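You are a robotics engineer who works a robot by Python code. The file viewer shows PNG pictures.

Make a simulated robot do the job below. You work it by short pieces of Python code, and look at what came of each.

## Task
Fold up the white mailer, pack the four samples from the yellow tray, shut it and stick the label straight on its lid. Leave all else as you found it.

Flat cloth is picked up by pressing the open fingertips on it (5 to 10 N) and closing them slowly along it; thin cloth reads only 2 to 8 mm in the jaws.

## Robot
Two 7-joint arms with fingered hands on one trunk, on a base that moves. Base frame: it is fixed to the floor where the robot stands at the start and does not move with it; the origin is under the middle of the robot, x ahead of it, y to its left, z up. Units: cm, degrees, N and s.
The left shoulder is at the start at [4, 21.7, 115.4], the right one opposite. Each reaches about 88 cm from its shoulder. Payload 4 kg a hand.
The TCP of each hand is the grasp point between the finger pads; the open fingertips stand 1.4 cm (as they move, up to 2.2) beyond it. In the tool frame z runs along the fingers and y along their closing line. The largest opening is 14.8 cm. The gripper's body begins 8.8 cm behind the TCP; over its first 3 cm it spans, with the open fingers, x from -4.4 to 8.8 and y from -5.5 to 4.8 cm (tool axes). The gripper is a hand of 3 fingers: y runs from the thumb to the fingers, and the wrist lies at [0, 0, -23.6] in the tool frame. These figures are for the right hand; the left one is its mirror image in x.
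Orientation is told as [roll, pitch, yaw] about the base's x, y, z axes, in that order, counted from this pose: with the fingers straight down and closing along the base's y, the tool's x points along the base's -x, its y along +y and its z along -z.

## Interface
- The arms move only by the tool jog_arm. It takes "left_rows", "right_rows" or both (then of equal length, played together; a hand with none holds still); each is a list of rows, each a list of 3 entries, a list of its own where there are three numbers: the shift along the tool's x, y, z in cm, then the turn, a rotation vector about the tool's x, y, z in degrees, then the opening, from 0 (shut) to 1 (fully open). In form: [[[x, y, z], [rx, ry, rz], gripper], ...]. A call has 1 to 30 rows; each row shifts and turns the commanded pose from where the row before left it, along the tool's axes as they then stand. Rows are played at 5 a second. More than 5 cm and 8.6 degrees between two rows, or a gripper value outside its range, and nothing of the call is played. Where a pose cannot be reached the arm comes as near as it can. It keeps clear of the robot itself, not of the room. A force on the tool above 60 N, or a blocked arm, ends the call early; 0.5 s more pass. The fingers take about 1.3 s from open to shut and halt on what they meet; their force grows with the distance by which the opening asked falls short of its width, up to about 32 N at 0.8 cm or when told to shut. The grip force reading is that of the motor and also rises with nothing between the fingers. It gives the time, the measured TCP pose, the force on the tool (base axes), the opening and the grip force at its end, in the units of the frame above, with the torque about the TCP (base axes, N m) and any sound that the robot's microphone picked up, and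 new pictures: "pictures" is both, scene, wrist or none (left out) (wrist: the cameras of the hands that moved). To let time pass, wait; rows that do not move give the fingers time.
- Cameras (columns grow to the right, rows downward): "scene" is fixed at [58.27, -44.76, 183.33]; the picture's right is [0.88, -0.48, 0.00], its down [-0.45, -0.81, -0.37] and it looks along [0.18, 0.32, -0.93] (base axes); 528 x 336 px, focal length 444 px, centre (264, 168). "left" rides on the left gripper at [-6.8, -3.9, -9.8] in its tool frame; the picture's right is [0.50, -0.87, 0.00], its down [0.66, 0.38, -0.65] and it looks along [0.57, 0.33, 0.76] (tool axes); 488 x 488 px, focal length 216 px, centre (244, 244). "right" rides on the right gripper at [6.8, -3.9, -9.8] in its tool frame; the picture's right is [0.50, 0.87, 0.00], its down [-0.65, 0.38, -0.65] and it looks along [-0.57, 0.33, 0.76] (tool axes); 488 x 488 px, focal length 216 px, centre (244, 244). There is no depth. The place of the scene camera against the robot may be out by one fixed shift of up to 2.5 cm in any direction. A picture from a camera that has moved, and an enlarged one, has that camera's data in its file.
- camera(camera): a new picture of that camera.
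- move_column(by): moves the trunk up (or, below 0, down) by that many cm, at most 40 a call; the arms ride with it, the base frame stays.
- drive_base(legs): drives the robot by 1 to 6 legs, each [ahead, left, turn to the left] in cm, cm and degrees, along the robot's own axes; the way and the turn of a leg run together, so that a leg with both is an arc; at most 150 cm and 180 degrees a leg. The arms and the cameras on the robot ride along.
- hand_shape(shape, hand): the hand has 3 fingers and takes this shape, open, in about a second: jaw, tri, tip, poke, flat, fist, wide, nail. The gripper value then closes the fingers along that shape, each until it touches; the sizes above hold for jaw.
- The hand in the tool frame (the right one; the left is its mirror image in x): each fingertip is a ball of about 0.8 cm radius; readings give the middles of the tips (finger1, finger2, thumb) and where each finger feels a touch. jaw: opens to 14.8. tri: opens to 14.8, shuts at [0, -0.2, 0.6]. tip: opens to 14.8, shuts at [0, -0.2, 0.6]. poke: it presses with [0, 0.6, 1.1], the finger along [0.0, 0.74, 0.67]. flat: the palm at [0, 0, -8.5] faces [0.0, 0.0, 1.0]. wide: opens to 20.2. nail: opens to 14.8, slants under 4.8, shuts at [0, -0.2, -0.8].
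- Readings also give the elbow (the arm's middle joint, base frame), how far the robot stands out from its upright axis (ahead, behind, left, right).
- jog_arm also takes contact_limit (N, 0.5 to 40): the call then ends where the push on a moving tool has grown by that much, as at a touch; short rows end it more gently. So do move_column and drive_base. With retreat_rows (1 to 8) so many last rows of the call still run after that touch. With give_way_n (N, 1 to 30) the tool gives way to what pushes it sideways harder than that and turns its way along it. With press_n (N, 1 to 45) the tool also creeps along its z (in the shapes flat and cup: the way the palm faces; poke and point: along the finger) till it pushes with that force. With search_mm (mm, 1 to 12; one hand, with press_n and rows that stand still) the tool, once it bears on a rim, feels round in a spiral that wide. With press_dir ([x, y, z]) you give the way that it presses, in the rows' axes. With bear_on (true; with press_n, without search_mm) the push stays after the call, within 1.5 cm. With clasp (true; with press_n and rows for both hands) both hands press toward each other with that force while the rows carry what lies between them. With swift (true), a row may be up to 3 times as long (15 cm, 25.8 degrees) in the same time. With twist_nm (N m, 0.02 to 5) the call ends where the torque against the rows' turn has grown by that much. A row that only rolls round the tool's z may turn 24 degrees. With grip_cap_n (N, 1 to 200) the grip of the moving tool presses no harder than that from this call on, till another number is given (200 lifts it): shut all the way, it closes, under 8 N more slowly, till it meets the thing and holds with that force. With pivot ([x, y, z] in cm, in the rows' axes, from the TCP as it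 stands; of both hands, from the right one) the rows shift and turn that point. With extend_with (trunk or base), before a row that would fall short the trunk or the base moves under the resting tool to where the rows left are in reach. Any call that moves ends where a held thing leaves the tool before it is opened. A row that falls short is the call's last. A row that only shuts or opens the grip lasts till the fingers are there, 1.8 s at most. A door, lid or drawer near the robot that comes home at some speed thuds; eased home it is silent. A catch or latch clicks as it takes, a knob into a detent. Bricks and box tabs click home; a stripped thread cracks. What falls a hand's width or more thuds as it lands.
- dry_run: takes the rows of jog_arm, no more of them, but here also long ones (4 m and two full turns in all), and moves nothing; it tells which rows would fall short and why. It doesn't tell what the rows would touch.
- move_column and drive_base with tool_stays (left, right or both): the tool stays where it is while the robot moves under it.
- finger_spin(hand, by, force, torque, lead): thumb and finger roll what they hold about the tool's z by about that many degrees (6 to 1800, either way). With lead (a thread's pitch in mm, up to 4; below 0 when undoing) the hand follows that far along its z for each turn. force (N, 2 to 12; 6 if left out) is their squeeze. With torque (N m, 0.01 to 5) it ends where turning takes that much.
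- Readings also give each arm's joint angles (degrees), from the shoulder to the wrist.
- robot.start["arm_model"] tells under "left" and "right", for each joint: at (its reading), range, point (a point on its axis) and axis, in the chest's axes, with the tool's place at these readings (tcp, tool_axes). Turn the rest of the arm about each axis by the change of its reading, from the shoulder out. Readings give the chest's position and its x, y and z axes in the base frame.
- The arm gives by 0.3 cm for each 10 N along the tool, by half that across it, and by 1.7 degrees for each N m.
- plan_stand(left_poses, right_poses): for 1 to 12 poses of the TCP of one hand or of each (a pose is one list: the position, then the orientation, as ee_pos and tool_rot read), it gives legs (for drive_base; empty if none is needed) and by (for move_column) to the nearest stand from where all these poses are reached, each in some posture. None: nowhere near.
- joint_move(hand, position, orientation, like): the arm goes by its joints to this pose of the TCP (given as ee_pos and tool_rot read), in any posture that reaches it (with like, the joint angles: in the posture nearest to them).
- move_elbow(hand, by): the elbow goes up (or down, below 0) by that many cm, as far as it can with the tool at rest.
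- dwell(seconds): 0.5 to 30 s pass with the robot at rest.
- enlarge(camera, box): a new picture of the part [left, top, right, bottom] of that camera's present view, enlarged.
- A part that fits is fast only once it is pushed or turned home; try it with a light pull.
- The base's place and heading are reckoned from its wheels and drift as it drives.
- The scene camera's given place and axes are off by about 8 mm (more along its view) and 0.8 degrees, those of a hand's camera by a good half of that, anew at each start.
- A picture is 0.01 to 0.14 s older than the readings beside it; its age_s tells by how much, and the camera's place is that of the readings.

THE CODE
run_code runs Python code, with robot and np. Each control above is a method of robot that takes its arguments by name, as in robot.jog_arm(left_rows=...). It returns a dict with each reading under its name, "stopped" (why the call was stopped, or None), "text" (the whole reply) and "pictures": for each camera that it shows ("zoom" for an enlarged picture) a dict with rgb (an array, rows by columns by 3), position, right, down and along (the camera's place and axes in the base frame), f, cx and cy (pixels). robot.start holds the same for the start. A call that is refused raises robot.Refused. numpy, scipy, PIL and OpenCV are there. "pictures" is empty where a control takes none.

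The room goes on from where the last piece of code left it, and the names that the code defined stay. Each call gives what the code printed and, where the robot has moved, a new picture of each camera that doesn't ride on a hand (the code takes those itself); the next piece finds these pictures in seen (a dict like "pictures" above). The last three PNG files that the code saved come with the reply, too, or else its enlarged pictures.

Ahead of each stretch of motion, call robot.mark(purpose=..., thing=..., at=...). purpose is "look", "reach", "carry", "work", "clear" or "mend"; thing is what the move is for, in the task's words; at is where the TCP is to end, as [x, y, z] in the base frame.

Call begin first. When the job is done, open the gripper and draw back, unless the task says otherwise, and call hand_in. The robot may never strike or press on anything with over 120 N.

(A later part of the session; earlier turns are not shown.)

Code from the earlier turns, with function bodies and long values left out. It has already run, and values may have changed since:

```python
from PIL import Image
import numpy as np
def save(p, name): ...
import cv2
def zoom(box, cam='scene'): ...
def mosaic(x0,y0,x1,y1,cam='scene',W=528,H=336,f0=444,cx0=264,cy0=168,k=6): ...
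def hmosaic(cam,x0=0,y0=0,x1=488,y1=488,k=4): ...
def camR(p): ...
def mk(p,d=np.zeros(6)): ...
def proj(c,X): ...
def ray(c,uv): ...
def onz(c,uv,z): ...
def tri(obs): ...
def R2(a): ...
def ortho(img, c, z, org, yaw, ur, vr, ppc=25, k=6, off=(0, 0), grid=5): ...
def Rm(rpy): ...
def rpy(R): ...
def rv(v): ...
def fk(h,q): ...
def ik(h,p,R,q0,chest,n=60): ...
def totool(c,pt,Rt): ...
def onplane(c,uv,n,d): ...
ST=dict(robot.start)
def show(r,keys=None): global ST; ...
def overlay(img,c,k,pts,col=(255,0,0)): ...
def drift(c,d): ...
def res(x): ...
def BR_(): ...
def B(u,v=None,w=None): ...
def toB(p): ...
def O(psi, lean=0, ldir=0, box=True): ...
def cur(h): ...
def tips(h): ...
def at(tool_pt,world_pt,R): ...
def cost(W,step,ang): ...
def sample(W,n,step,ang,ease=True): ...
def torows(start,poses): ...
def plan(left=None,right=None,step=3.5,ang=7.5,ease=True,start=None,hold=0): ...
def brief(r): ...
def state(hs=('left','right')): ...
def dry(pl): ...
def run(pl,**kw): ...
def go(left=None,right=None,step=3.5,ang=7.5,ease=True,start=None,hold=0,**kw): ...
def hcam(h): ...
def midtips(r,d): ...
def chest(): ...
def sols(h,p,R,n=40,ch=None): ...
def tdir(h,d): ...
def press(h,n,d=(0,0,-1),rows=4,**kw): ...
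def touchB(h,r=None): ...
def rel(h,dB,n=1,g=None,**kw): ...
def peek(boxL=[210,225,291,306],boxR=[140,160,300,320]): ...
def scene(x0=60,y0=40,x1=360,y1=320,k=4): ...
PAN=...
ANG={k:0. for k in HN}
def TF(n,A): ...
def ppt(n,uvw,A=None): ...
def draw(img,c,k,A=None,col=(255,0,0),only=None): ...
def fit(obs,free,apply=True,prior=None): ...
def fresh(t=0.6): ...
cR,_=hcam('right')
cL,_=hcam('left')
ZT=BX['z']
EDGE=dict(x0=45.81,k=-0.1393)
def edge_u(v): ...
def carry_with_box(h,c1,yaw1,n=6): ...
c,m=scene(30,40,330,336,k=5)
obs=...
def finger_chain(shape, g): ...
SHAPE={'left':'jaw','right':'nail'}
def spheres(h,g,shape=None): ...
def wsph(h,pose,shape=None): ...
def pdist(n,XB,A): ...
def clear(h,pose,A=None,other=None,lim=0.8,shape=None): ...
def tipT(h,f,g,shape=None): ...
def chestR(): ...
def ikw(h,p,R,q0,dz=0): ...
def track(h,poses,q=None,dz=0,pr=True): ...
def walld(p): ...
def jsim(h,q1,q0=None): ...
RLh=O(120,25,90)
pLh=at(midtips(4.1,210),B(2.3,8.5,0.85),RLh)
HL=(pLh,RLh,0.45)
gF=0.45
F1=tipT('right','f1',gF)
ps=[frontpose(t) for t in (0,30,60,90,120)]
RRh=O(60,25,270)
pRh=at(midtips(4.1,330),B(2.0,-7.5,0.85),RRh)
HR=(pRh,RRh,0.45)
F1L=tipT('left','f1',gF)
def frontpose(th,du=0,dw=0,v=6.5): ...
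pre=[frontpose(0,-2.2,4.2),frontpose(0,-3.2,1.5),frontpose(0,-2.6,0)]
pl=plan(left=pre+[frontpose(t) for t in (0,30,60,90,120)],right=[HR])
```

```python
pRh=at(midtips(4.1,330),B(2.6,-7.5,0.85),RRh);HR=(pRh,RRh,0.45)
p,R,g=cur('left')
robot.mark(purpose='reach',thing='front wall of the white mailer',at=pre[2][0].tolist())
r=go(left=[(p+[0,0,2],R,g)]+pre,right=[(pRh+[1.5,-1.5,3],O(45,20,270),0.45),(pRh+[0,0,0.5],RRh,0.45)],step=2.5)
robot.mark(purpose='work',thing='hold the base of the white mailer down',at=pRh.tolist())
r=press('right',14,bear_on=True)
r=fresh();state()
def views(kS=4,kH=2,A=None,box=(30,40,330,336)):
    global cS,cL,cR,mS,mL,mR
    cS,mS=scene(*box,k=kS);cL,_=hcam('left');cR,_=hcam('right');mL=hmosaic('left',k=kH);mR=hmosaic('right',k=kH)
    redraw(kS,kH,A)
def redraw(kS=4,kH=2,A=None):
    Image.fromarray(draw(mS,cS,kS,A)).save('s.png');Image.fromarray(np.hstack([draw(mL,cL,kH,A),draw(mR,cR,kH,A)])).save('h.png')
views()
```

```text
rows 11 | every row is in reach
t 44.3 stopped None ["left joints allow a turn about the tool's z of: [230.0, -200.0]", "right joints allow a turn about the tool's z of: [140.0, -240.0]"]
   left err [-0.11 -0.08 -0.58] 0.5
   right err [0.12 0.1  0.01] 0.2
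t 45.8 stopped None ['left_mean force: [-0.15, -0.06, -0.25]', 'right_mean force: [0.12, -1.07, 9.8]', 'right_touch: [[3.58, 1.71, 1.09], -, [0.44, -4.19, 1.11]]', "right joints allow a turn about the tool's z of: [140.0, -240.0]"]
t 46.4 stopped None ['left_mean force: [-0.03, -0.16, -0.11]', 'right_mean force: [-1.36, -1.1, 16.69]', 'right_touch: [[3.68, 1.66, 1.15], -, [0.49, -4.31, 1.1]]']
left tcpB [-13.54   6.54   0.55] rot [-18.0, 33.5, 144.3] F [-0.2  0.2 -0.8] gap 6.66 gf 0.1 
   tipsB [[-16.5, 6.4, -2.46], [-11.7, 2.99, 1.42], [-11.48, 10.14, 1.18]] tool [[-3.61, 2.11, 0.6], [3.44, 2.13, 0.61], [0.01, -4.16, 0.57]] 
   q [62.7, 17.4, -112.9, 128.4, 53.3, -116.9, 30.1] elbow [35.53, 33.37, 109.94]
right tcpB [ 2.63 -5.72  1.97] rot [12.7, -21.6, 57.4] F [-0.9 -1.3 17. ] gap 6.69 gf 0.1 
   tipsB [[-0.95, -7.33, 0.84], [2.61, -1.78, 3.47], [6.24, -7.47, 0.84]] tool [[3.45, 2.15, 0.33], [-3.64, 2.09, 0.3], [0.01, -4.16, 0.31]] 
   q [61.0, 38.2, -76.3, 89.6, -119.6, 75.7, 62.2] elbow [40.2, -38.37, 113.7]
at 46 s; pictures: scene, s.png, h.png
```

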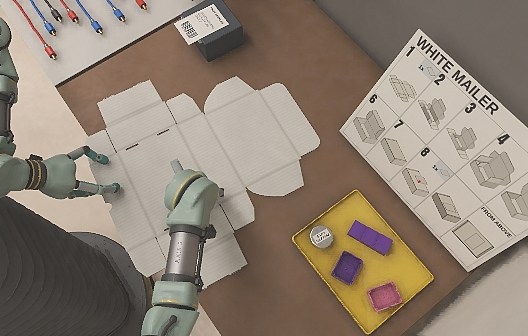

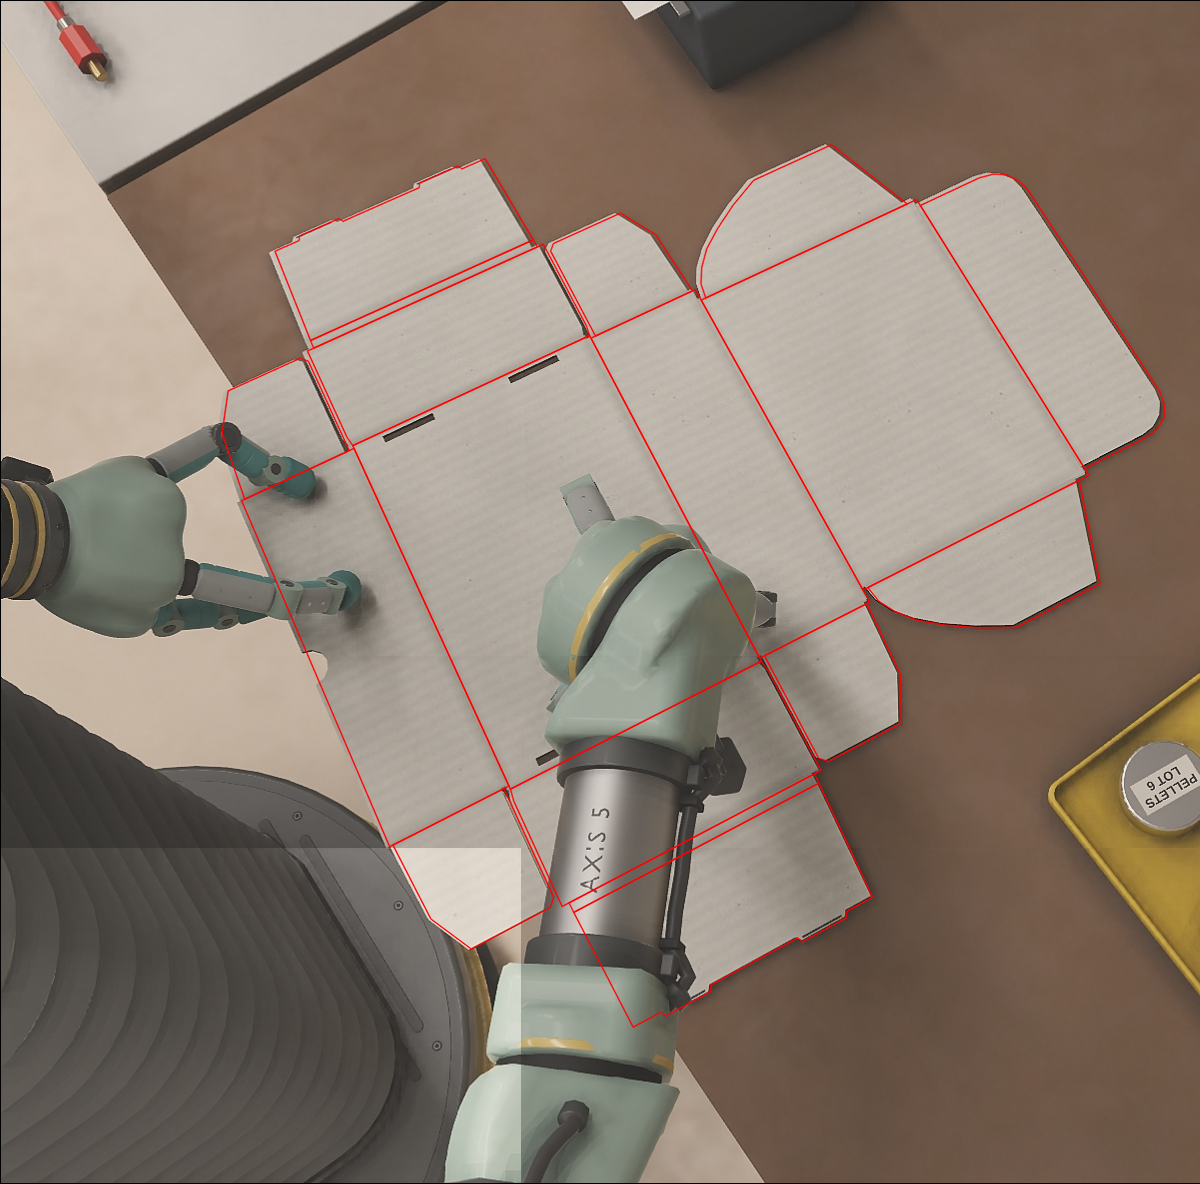

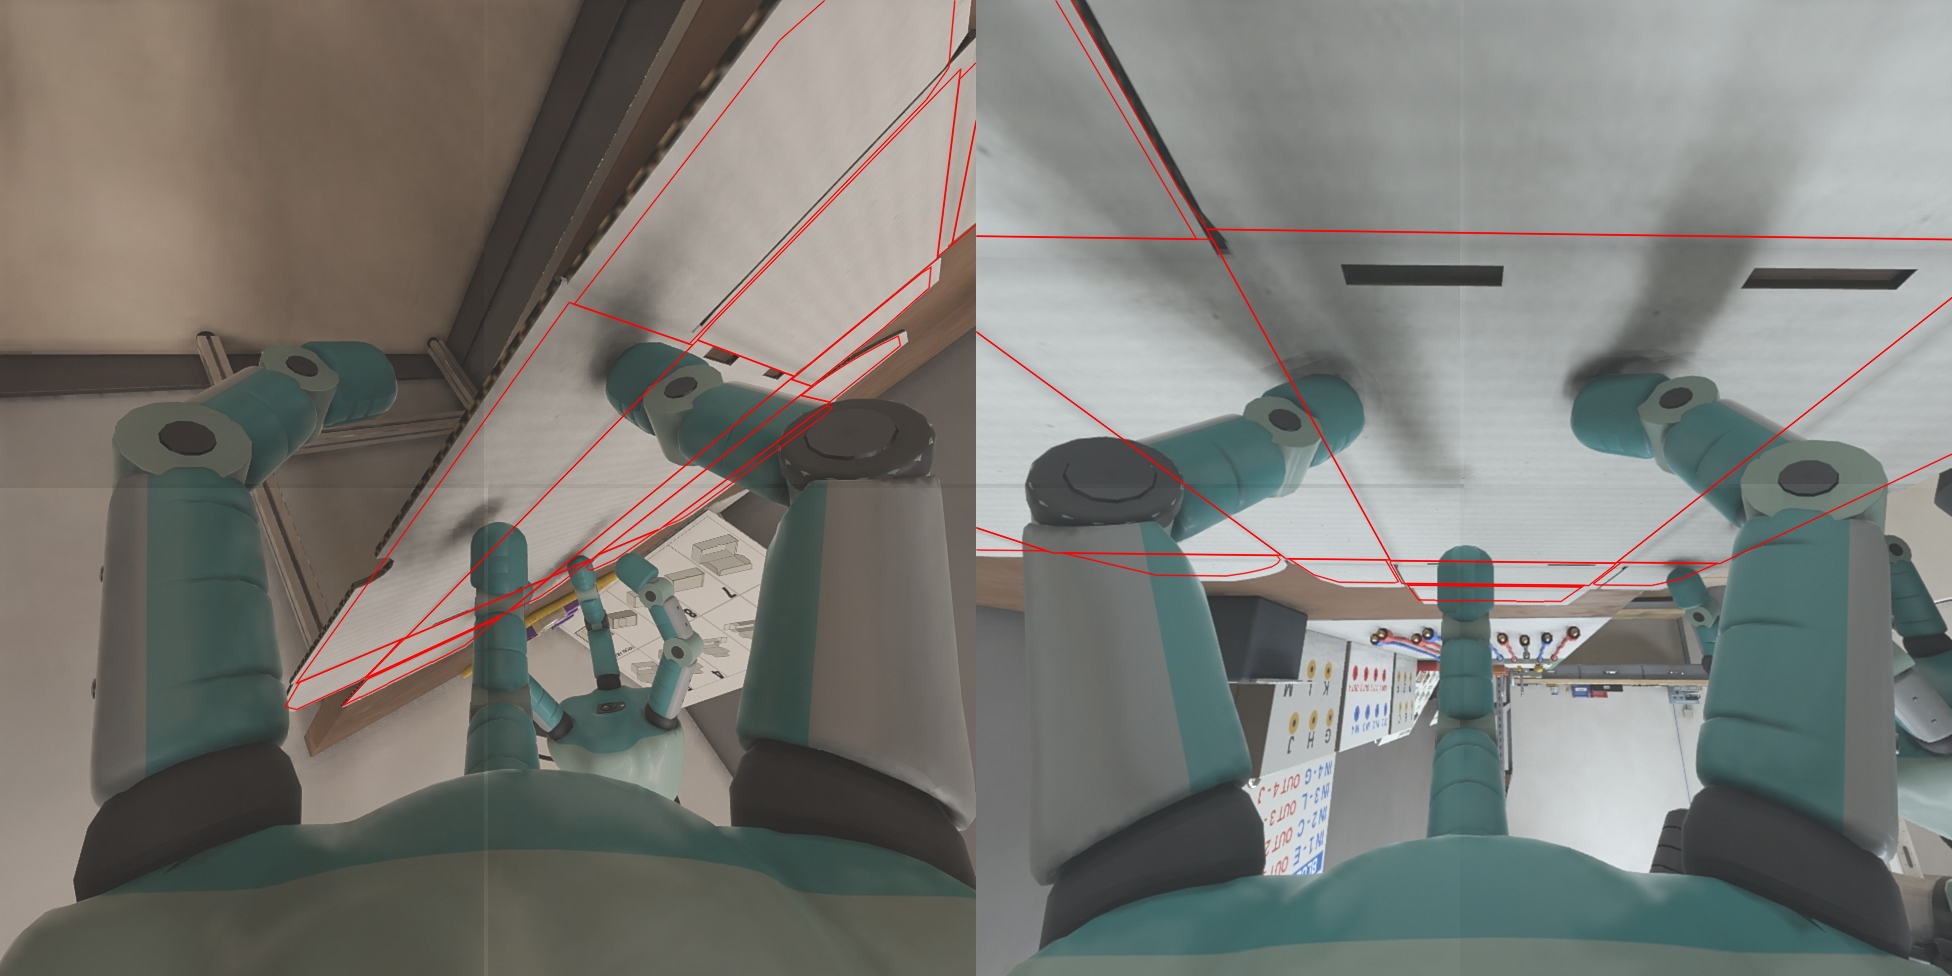

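```python
obs=[('inL',(-7.03,26.33),cS,(270,253),4),('inL',(7.03,26.33),cS,(483,158),4),('base',(7.78,11.53),cS,(588,336),4),('base',(-7.8,11.55),cS,(347,450),4),('base',(-7.8,-11.55),cS,(505,790),4),('wingL',(26.72,16.8),cS,(828,145),4),('wingR',(26.73,-16.8),cS,(1098,581),4),('inR',(7.03,-26.33),cS,(871,896),4)]
fit(obs,['x','y','yaw'])
W=[frontpose(0,-0.3,-0.3)]+[frontpose(t) for t in (10,20,35,50,65,80,95,112)]
robot.mark(purpose='work',thing='fold up the front wall of the white mailer',at=W[-1][0].tolist())
r=go(left=W,step=1.3,ang=5)
r=fresh(1.0);state();print(touchB('left',r),ST['left_torque'])
ANG['front']=112;views()
```

```text
{'x': np.float64(55.56), 'y': np.float64(-0.91), 'yaw': np.float64(-0.23)} res cm [0.08 0.15 0.1  0.07 0.09 0.07 0.07 0.01]
rows 13 | every row is in reach
t 49.7 stopped None ['left_touch: [[-2.88, 1.89, 0.49], -, -]', 'right_touch: [[3.57, 0.98, 0.98], -, [0.51, -4.16, 1.14]]', "left joints allow a turn about the tool's z of: [150.0, -200.0]"]
   left err [-0.24  0.2  -0.11] 0.7
t 50.7 stopped None ['left_mean force: [-3.24, 2.17, -2.76]', 'left_touch: [[-2.86, 1.93, 0.51], -, -]', 'right_mean force: [4.5, -1.56, 12.94]', 'right_touch: [[3.87, 1.98, 1.18], -, [0.43, -4.27, 1.25]]']
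left tcpB [-2.84  6.73  6.17] rot [1.2, 8.3, 149.5] F [-2.9  1.5 -2.9] gap 6.64 gf 0.0 
   tipsB [[-6.75, 6.57, 5.23], [-0.91, 3.12, 6.11], [-0.66, 10.25, 5.53]] tool [[-3.4, 2.1, 0.5], [3.44, 2.13, 0.61], [0.01, -4.16, 0.57]] 
   q [84.3, 16.3, -103.1, 97.3, 100.6, -82.1, -20.3] elbow [39.9, 33.16, 122.93]
right tcpB [ 3.12 -5.96  2.18] rot [12.8, -21.5, 57.3] F [ 3.8 -1.5 15.7] gap 6.67 gf 0.0 
   tipsB [[-0.79, -7.57, 1.04], [3.13, -2.03, 3.68], [6.72, -7.71, 1.04]] tool [[3.63, 2.42, 0.34], [-3.64, 2.09, 0.3], [-0.01, -4.15, 0.32]] 
   q [61.5, 38.3, -76.2, 89.3, -119.1, 76.2, 61.6] elbow [40.72, -38.12, 113.44]
[[-6.2, 6.44, 5.3], None, None] [0.04, -0.06, -0.03]
at 51 s; pictures: scene, s.png, h.png
```

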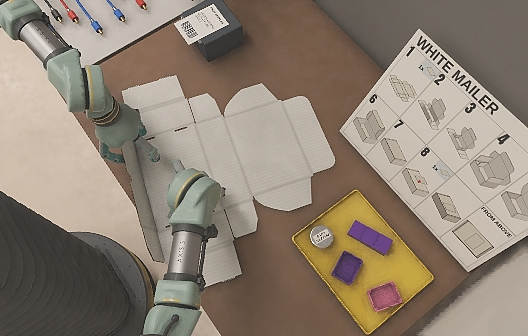

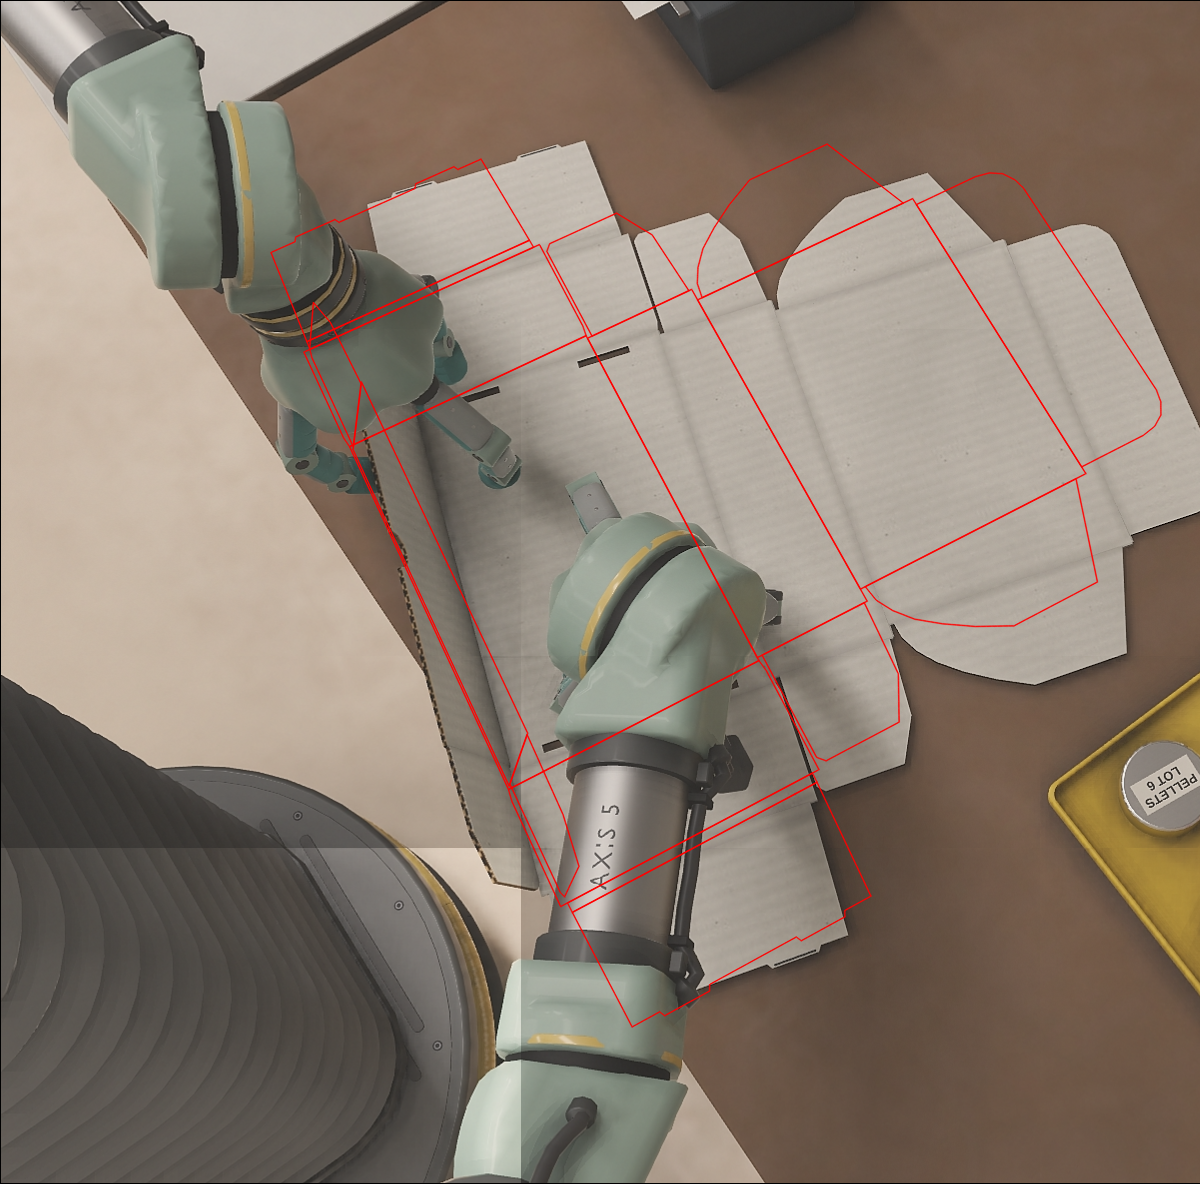

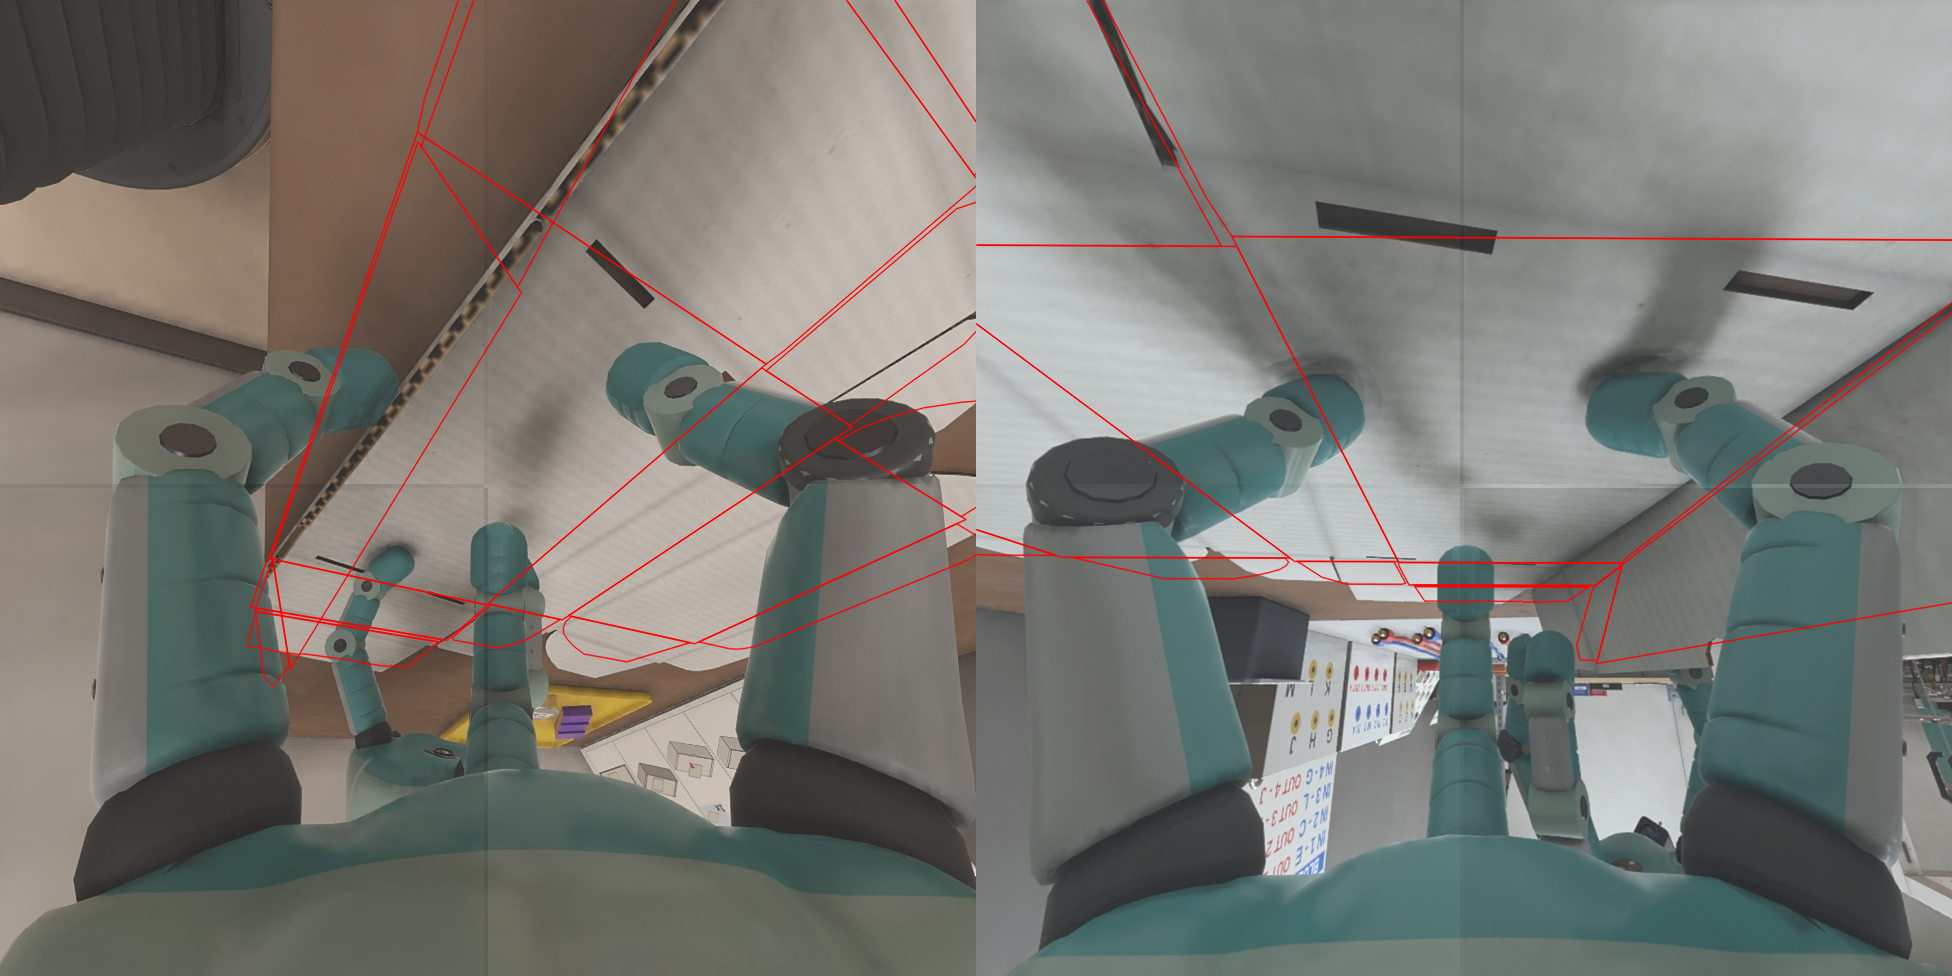

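```python
obs=[('inL',(-7.03,26.33),cS,(367,205),4),('inL',(7.03,26.33),cS,(584,141),4),('base',(7.78,11.53),cS,(661,332),4),('base',(7.8,-11.55),cS,(779,678),4),('wingL',(26.72,16.8),cS,(927,173),4),('wingR',(26.73,-16.8),cS,(1127,653),4),('inR',(7.03,-26.33),cS,(848,935),4),('beR',(12.88,-18.62),cS,(905,764),4)]
fit(obs,['x','y','yaw'])
fit([('front',(-14.64,1.08),cS,(405,548),4),('front',(-14.64,-1.08),cS,(403,570),4),('feR',(-12.88,-18.62),cS,(494,884),4),('feR',(-8.32,-18.62),cS,(535,889),4)],['front','feR'])
redraw();state();print([ (v,round(edge_u(v),1)) for v in(-26,-18,-11,0,5,11,18,26)])
```

```text
{'x': np.float64(57.8), 'y': np.float64(-1.38), 'yaw': np.float64(-9.27)} res cm [0.02 0.03 0.04 0.07 0.04 0.02 0.05 0.01]
{'front': np.float64(76.3), 'feR': np.float64(-2.51)} res cm [1.1  0.18 0.08 0.14]
left tcpB [-6.15  6.3   6.17] rot [1.2, 8.3, 149.5] F [-3.1  1.  -2.9] gap 6.64 gf 0.0 
   tipsB [[-9.99, 5.53, 5.23], [-3.67, 3.04, 6.11], [-4.55, 10.13, 5.53]] tool [[-3.4, 2.1, 0.5], [3.44, 2.13, 0.61], [0.01, -4.16, 0.57]] 
   q [84.3, 16.3, -103.1, 97.3, 100.6, -82.1, -20.3] elbow [39.9, 33.16, 122.93]
right tcpB [ 1.73 -5.29  2.18] rot [12.8, -21.5, 57.3] F [ 4.  -0.9 15.7] gap 6.67 gf 0.0 
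   tipsB [[-1.87, -7.49, 1.04], [1.12, -1.41, 3.68], [5.56, -6.45, 1.04]] tool [[3.63, 2.42, 0.34], [-3.64, 2.09, 0.3], [-0.01, -4.15, 0.32]] 
   q [61.5, 38.3, -76.2, 89.3, -119.1, 76.2, 61.6] elbow [40.72, -38.12, 113.44]
[(-26, np.float64(-4.2)), (-18, np.float64(-6.7)), (-11, np.float64(-8.8)), (0, np.float64(-12.2)), (5, np.float64(-13.8)), (11, np.float64(-15.6)), (18, np.float64(-17.8)), (26, np.float64(-20.3))]
at 51 s; pictures: s.png, h.png
```

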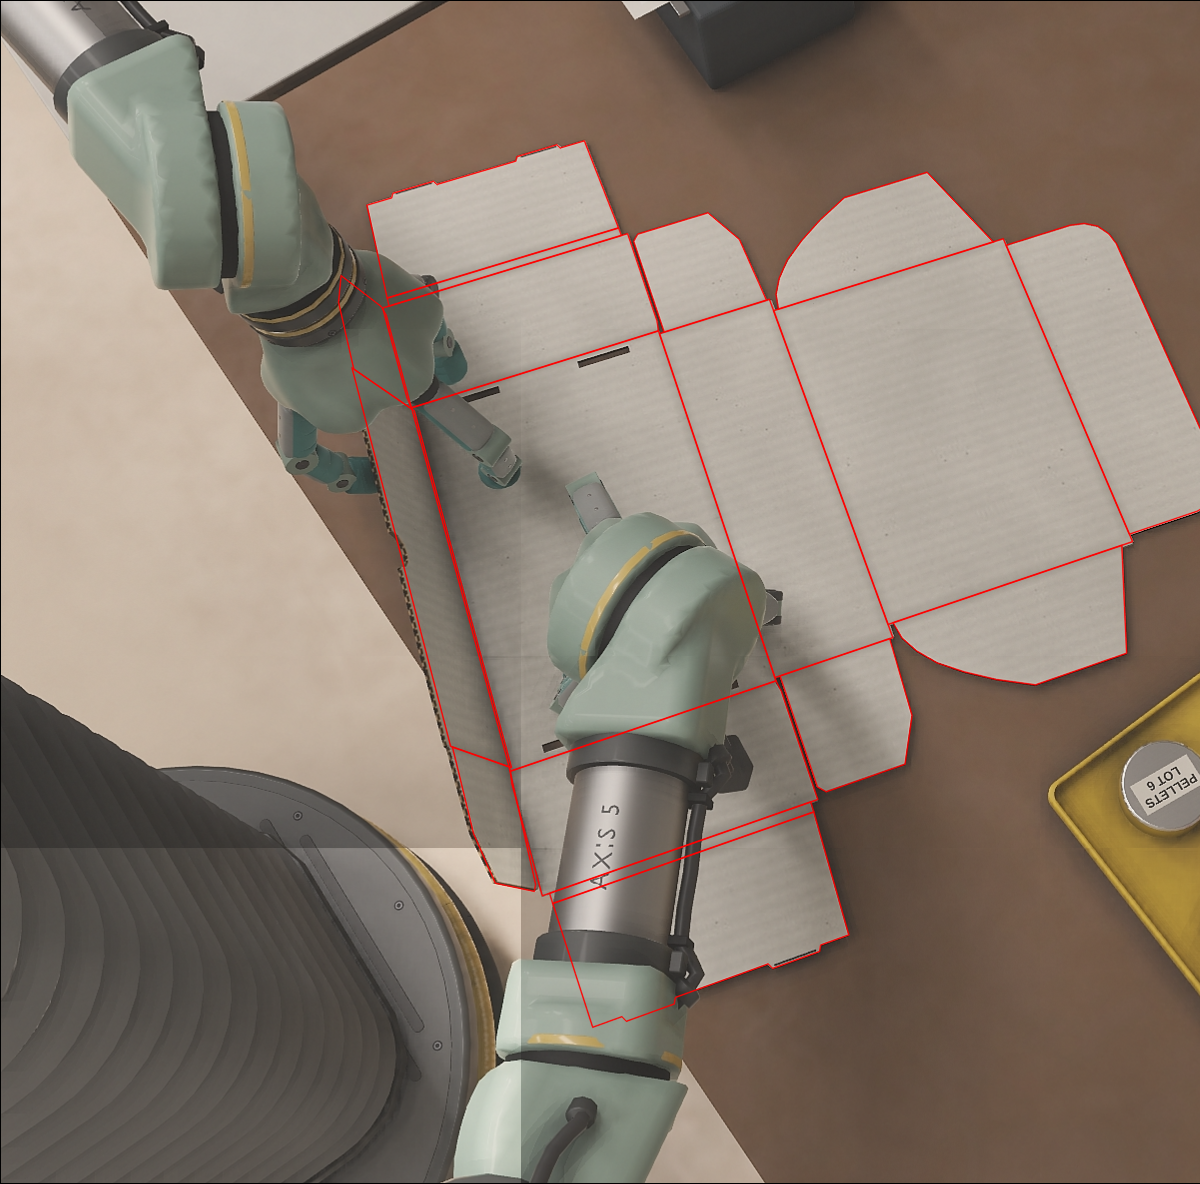

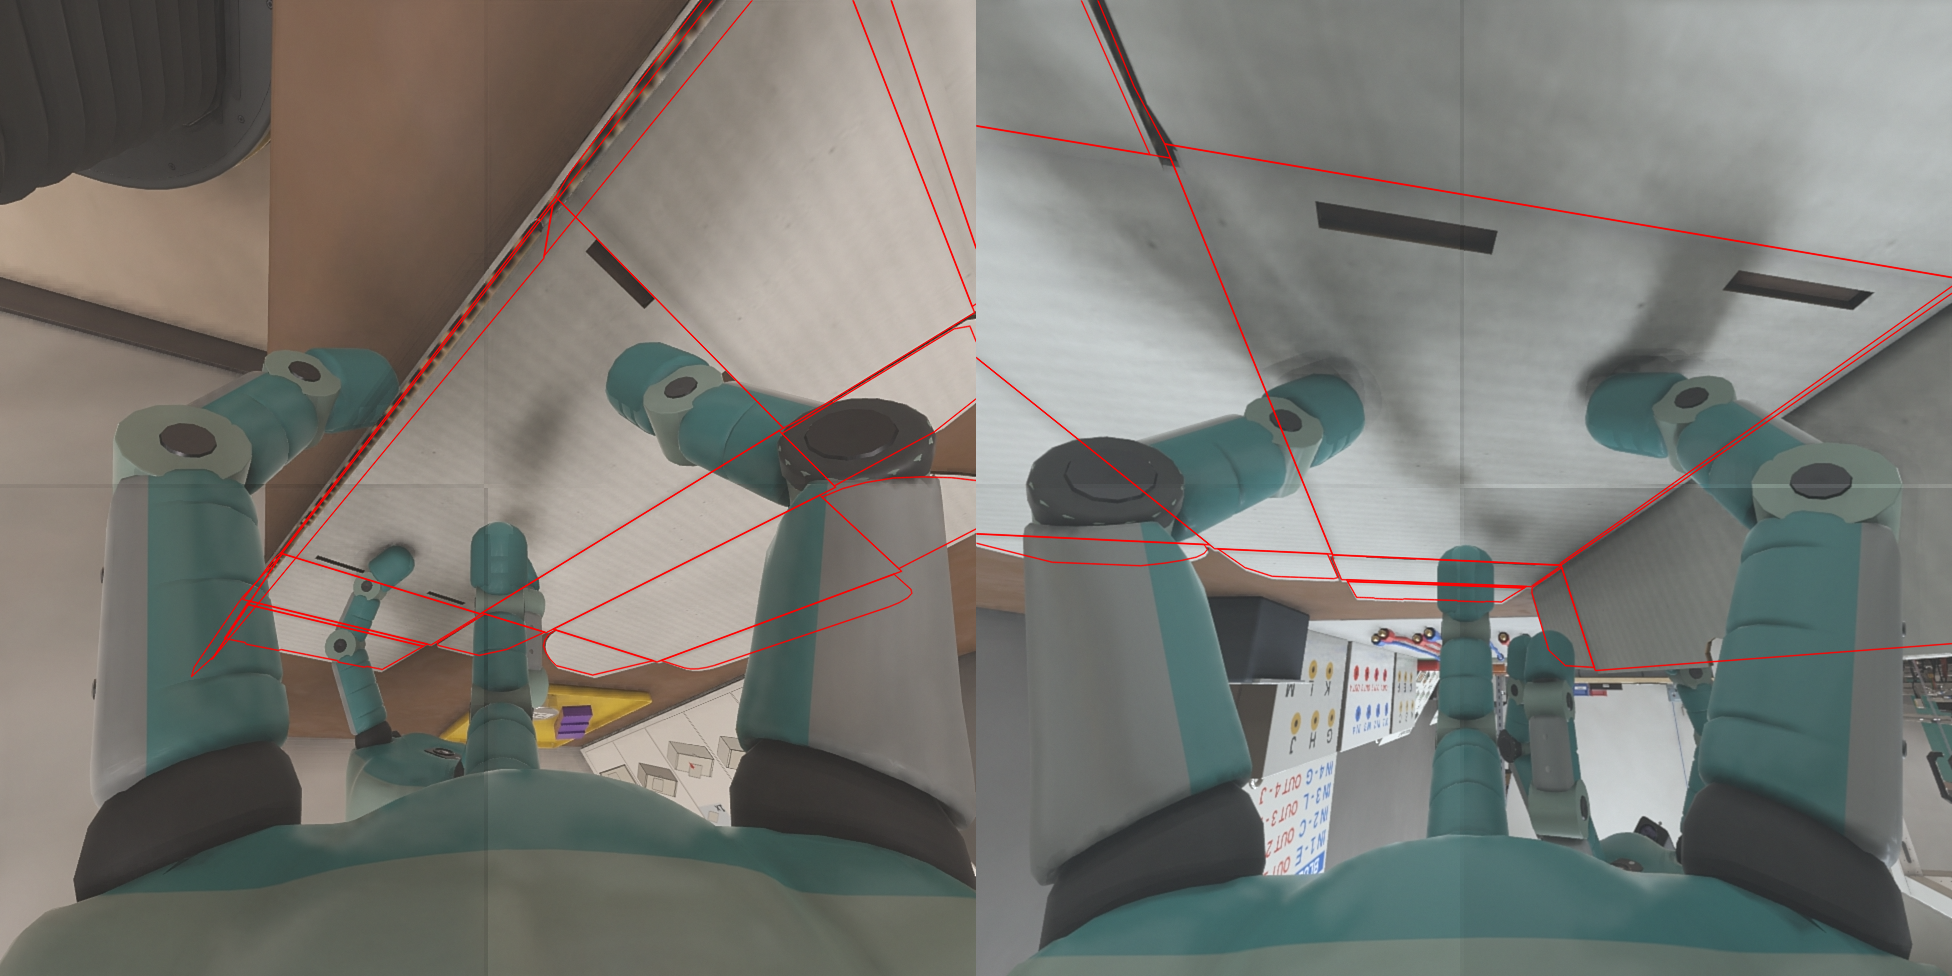

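```python
robot.mark(purpose='work',thing='fold up the front wall of the white mailer',at=frontpose(120,v=5.6)[0].tolist())
r=press('right',30,rows=3,bear_on=True)
W=[frontpose(t,du=0.2,v=5.6) for t in (90,105,120)]
HRn=cur('right')
for t,P in zip((90,105,120),W): print(t,clear('left',P,{'front':t},HRn),'| R',clear('right',HRn,{'front':t}))
```

```text
t 52.0 stopped None ['left_mean force: [-2.46, 1.31, -1.83]', 'left_touch: [[-3.01, 1.86, 0.49], -, -]', 'right_mean force: [2.17, -2.35, 25.15]', 'right_touch: [[3.89, 2.03, 1.19], -, [0.46, -4.33, 1.11]]', "right joints allow a turn about the tool's z of: [140.0, -240.0]"]
90 f12~front -0.2o | R f12~base -0.2i, f12~table 0.0
105 f12~front -0.1o, f21~other f20 1.9 | R f12~base -0.2i, f12~table 0.0
120 f12~front -0.1o, f21~other f20 1.3 | R f12~base -0.2i, f10~front 0.6i, f12~table 0.0
at 52 s; pictures: scene
```

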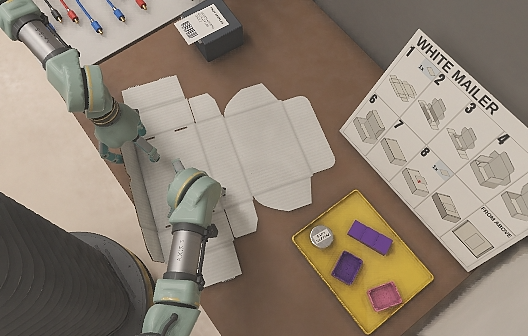

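```python
r=go(left=W,step=1.0,ang=5)
r=fresh(1.0);state();print(touchB('left',r))
ANG['front']=120;ANG['feR']=0;views()
```

```text
rows 7 | every row is in reach
t 54.1 stopped None ['left_touch: [[-3.25, 1.81, 0.85], -, -]', 'right_touch: [[3.88, 1.82, 1.29], -, [0.5, -4.52, 1.31]]', "left joints allow a turn about the tool's z of: [130.0, -240.0]"]
   left err [-0.08  0.05 -0.13] 0.4
t 55.1 stopped None ['left_mean force: [-3.97, 1.57, -0.14]', 'left_touch: [[-3.16, 1.89, 0.89], -, -]', 'right_mean force: [-3.07, -1.18, 29.32]', 'right_touch: [[3.78, 1.71, 1.24], -, [0.56, -4.31, 1.05]]']
left tcpB [-1.77  5.72  5.9 ] rot [1.6, 7.7, 141.0] F [-3.9  0.5 -0.1] gap 6.6 gf 0.0 
   tipsB [[-5.73, 5.67, 4.88], [0.19, 2.13, 5.82], [0.38, 9.26, 5.23]] tool [[-3.52, 1.99, 0.61], [3.44, 2.13, 0.61], [0.01, -4.16, 0.57]] 
   q [82.3, 11.5, -99.9, 82.5, 105.6, -83.0, -39.7] elbow [40.8, 30.35, 121.93]
right tcpB [ 1.46 -5.24  2.12] rot [13.1, -21.1, 57.1] F [-4.  -2.2 29.6] gap 6.62 gf 0.0 
   tipsB [[-1.8, -7.53, 1.03], [0.87, -1.34, 3.6], [5.07, -6.45, 1.06]] tool [[3.58, 2.06, 0.27], [-3.64, 2.09, 0.3], [0.07, -3.95, 0.22]] 
   q [61.5, 37.9, -76.3, 88.7, -118.9, 76.5, 61.5] elbow [40.74, -37.98, 113.19]
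[[-5.34, 5.55, 4.65], None, None]
at 55 s; pictures: scene, s.png, h.png
```

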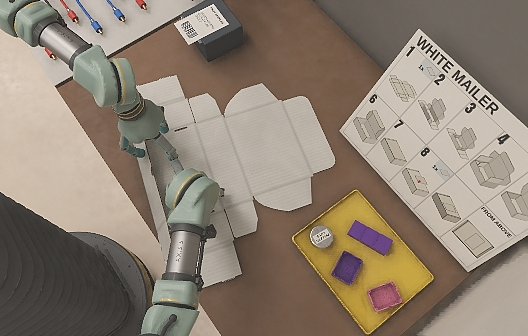

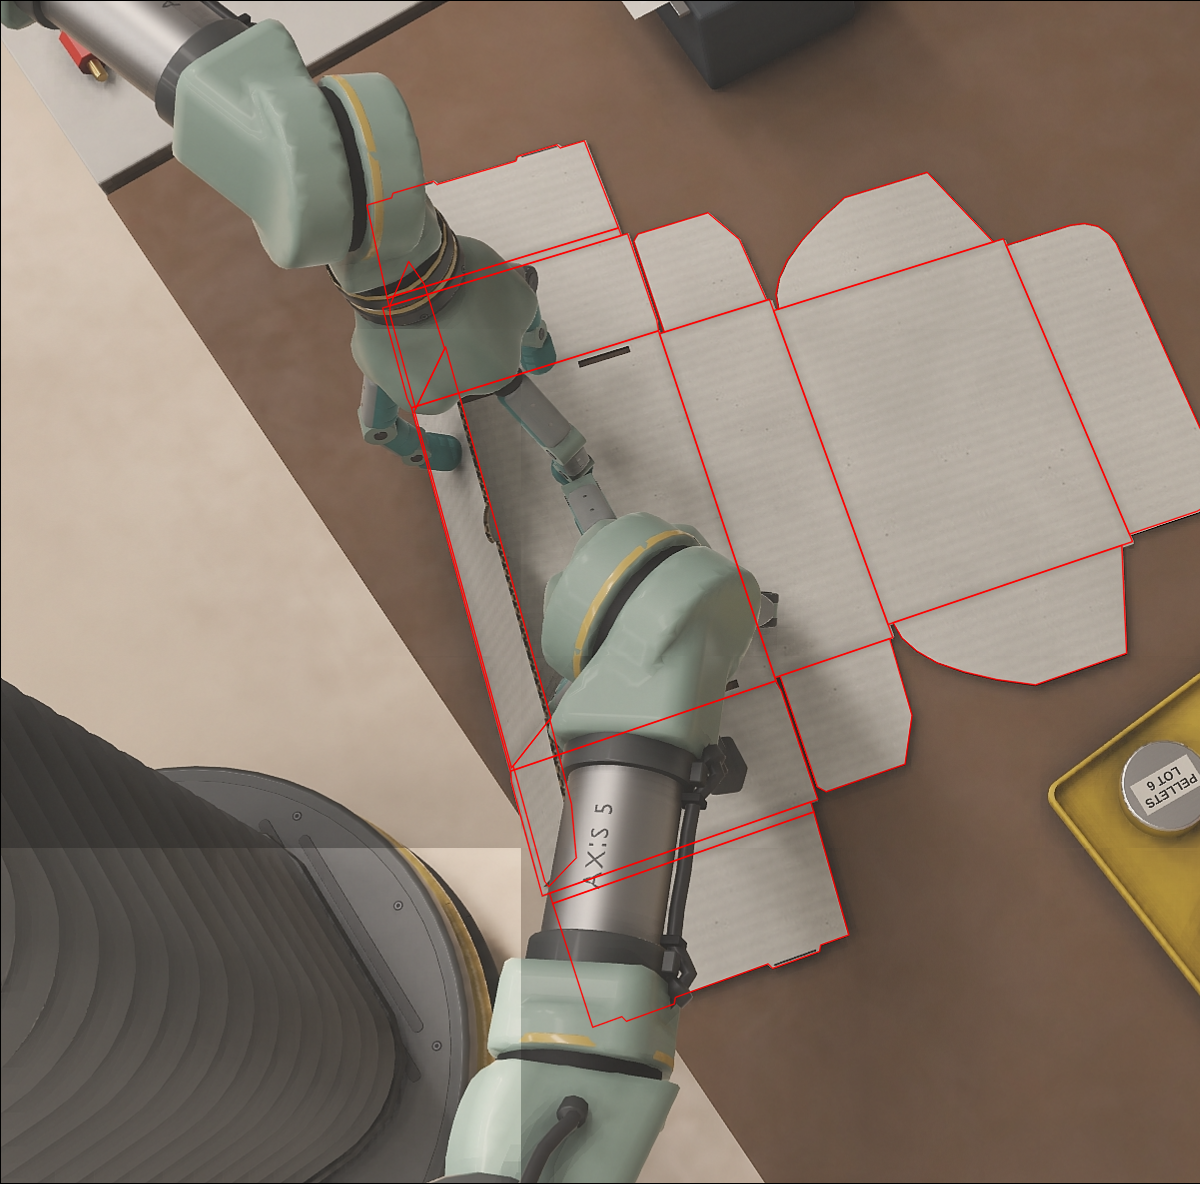

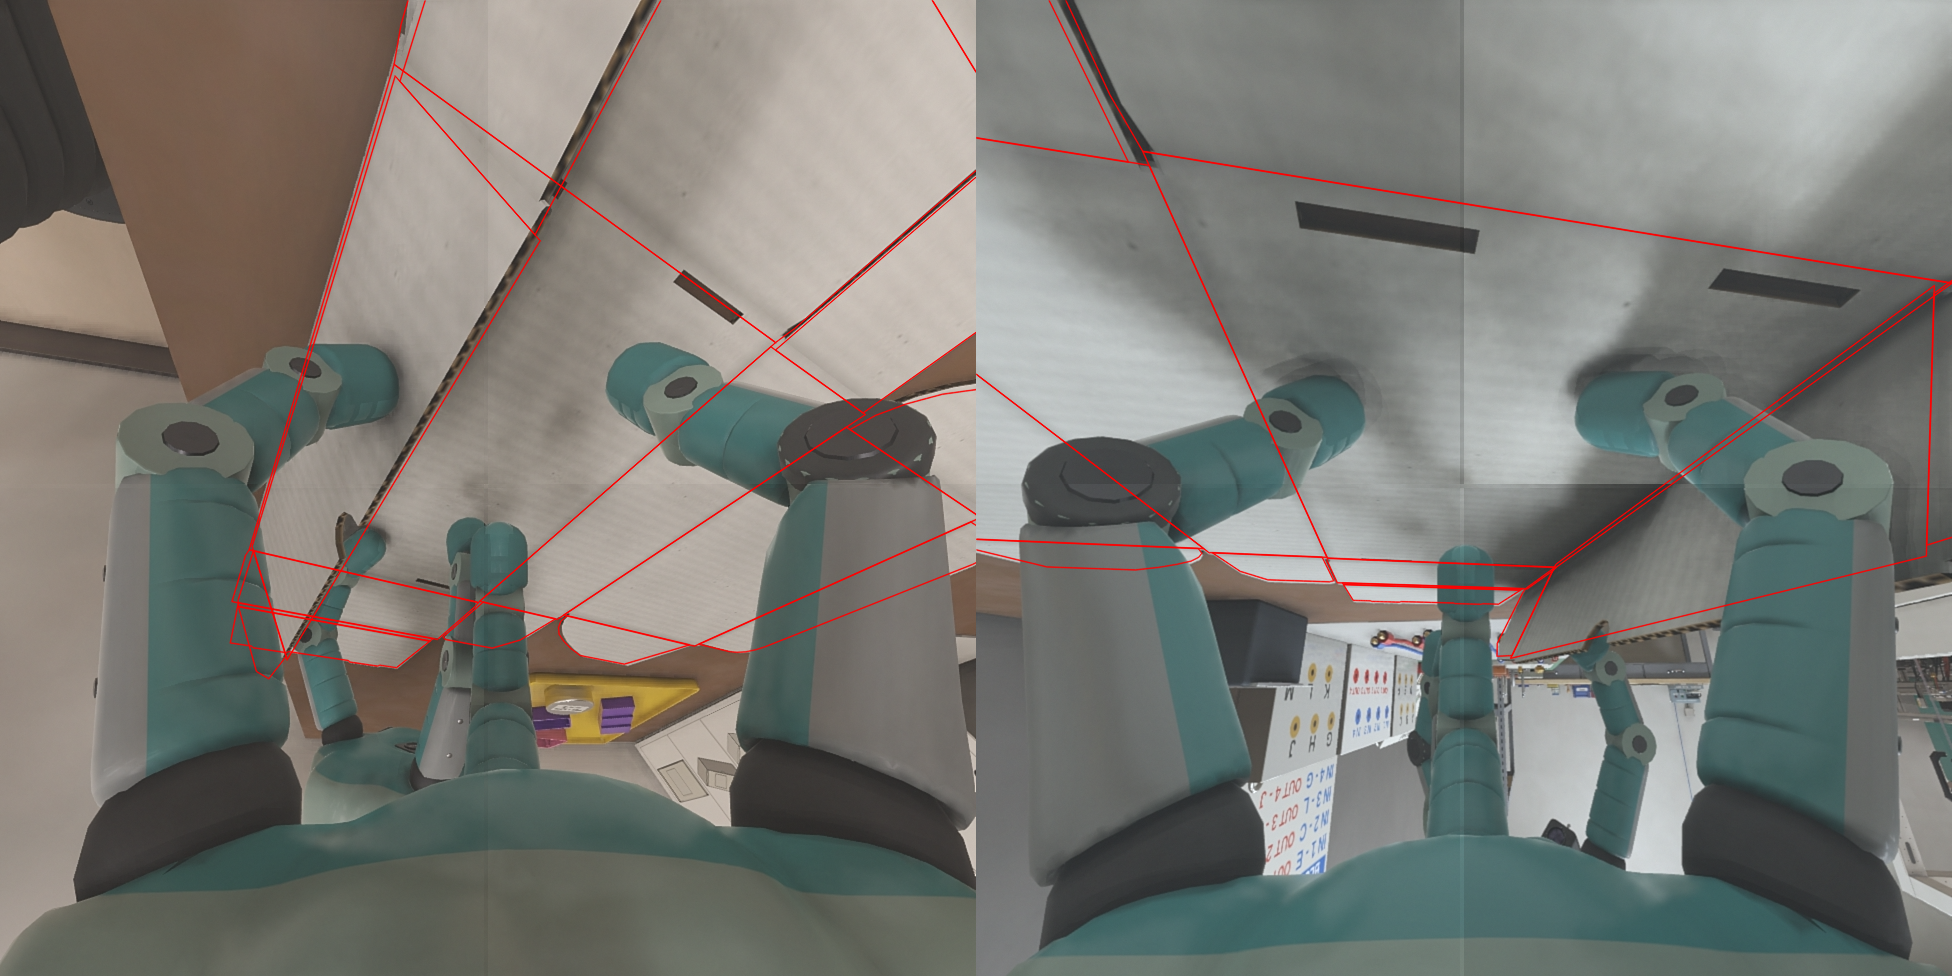

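```python
W=[frontpose(t,v=5.8) for t in (100,80)]
r=go(left=W,step=1.3,ang=5)
r=fresh(0.8);state(['left']);print(touchB('left',r))
ANG['front']=90;views()
```

```text
rows 5 | every row is in reach
t 57.8 stopped None ['left_touch: [[-3.08, 1.84, 0.74], -, -]', 'right_touch: [[3.46, 1.17, 1.09], -, [0.48, -4.21, 1.13]]', "left joints allow a turn about the tool's z of: [140.0, -200.0]"]
   left err [ 0.19 -0.02 -0.12] 0.2
t 58.6 stopped None ['left_mean force: [-1.6, 0.28, 0.27]', 'left_touch: [[-3.15, 1.81, 0.63], -, -]', 'right_mean force: [-1.65, -2.44, 29.43]', 'right_touch: [[3.46, 1.27, 1.05], -, [0.45, -4.1, 1.18]]']
left tcpB [-5.5   5.93  6.31] rot [1.4, 16.0, 140.9] F [-1.6  0.9  0.3] gap 6.71 gf 0.0 
   tipsB [[-9.35, 5.75, 4.8], [-3.56, 2.35, 6.73], [-3.27, 9.43, 5.67]] tool [[-3.54, 2.06, 0.61], [3.44, 2.13, 0.61], [0.01, -4.16, 0.57]] 
   q [80.9, 20.2, -99.7, 101.0, 91.7, -77.2, -29.6] elbow [38.37, 35.59, 121.34]
[[-8.89, 5.77, 4.88], None, None]
at 59 s; pictures: scene, s.png, h.png
```

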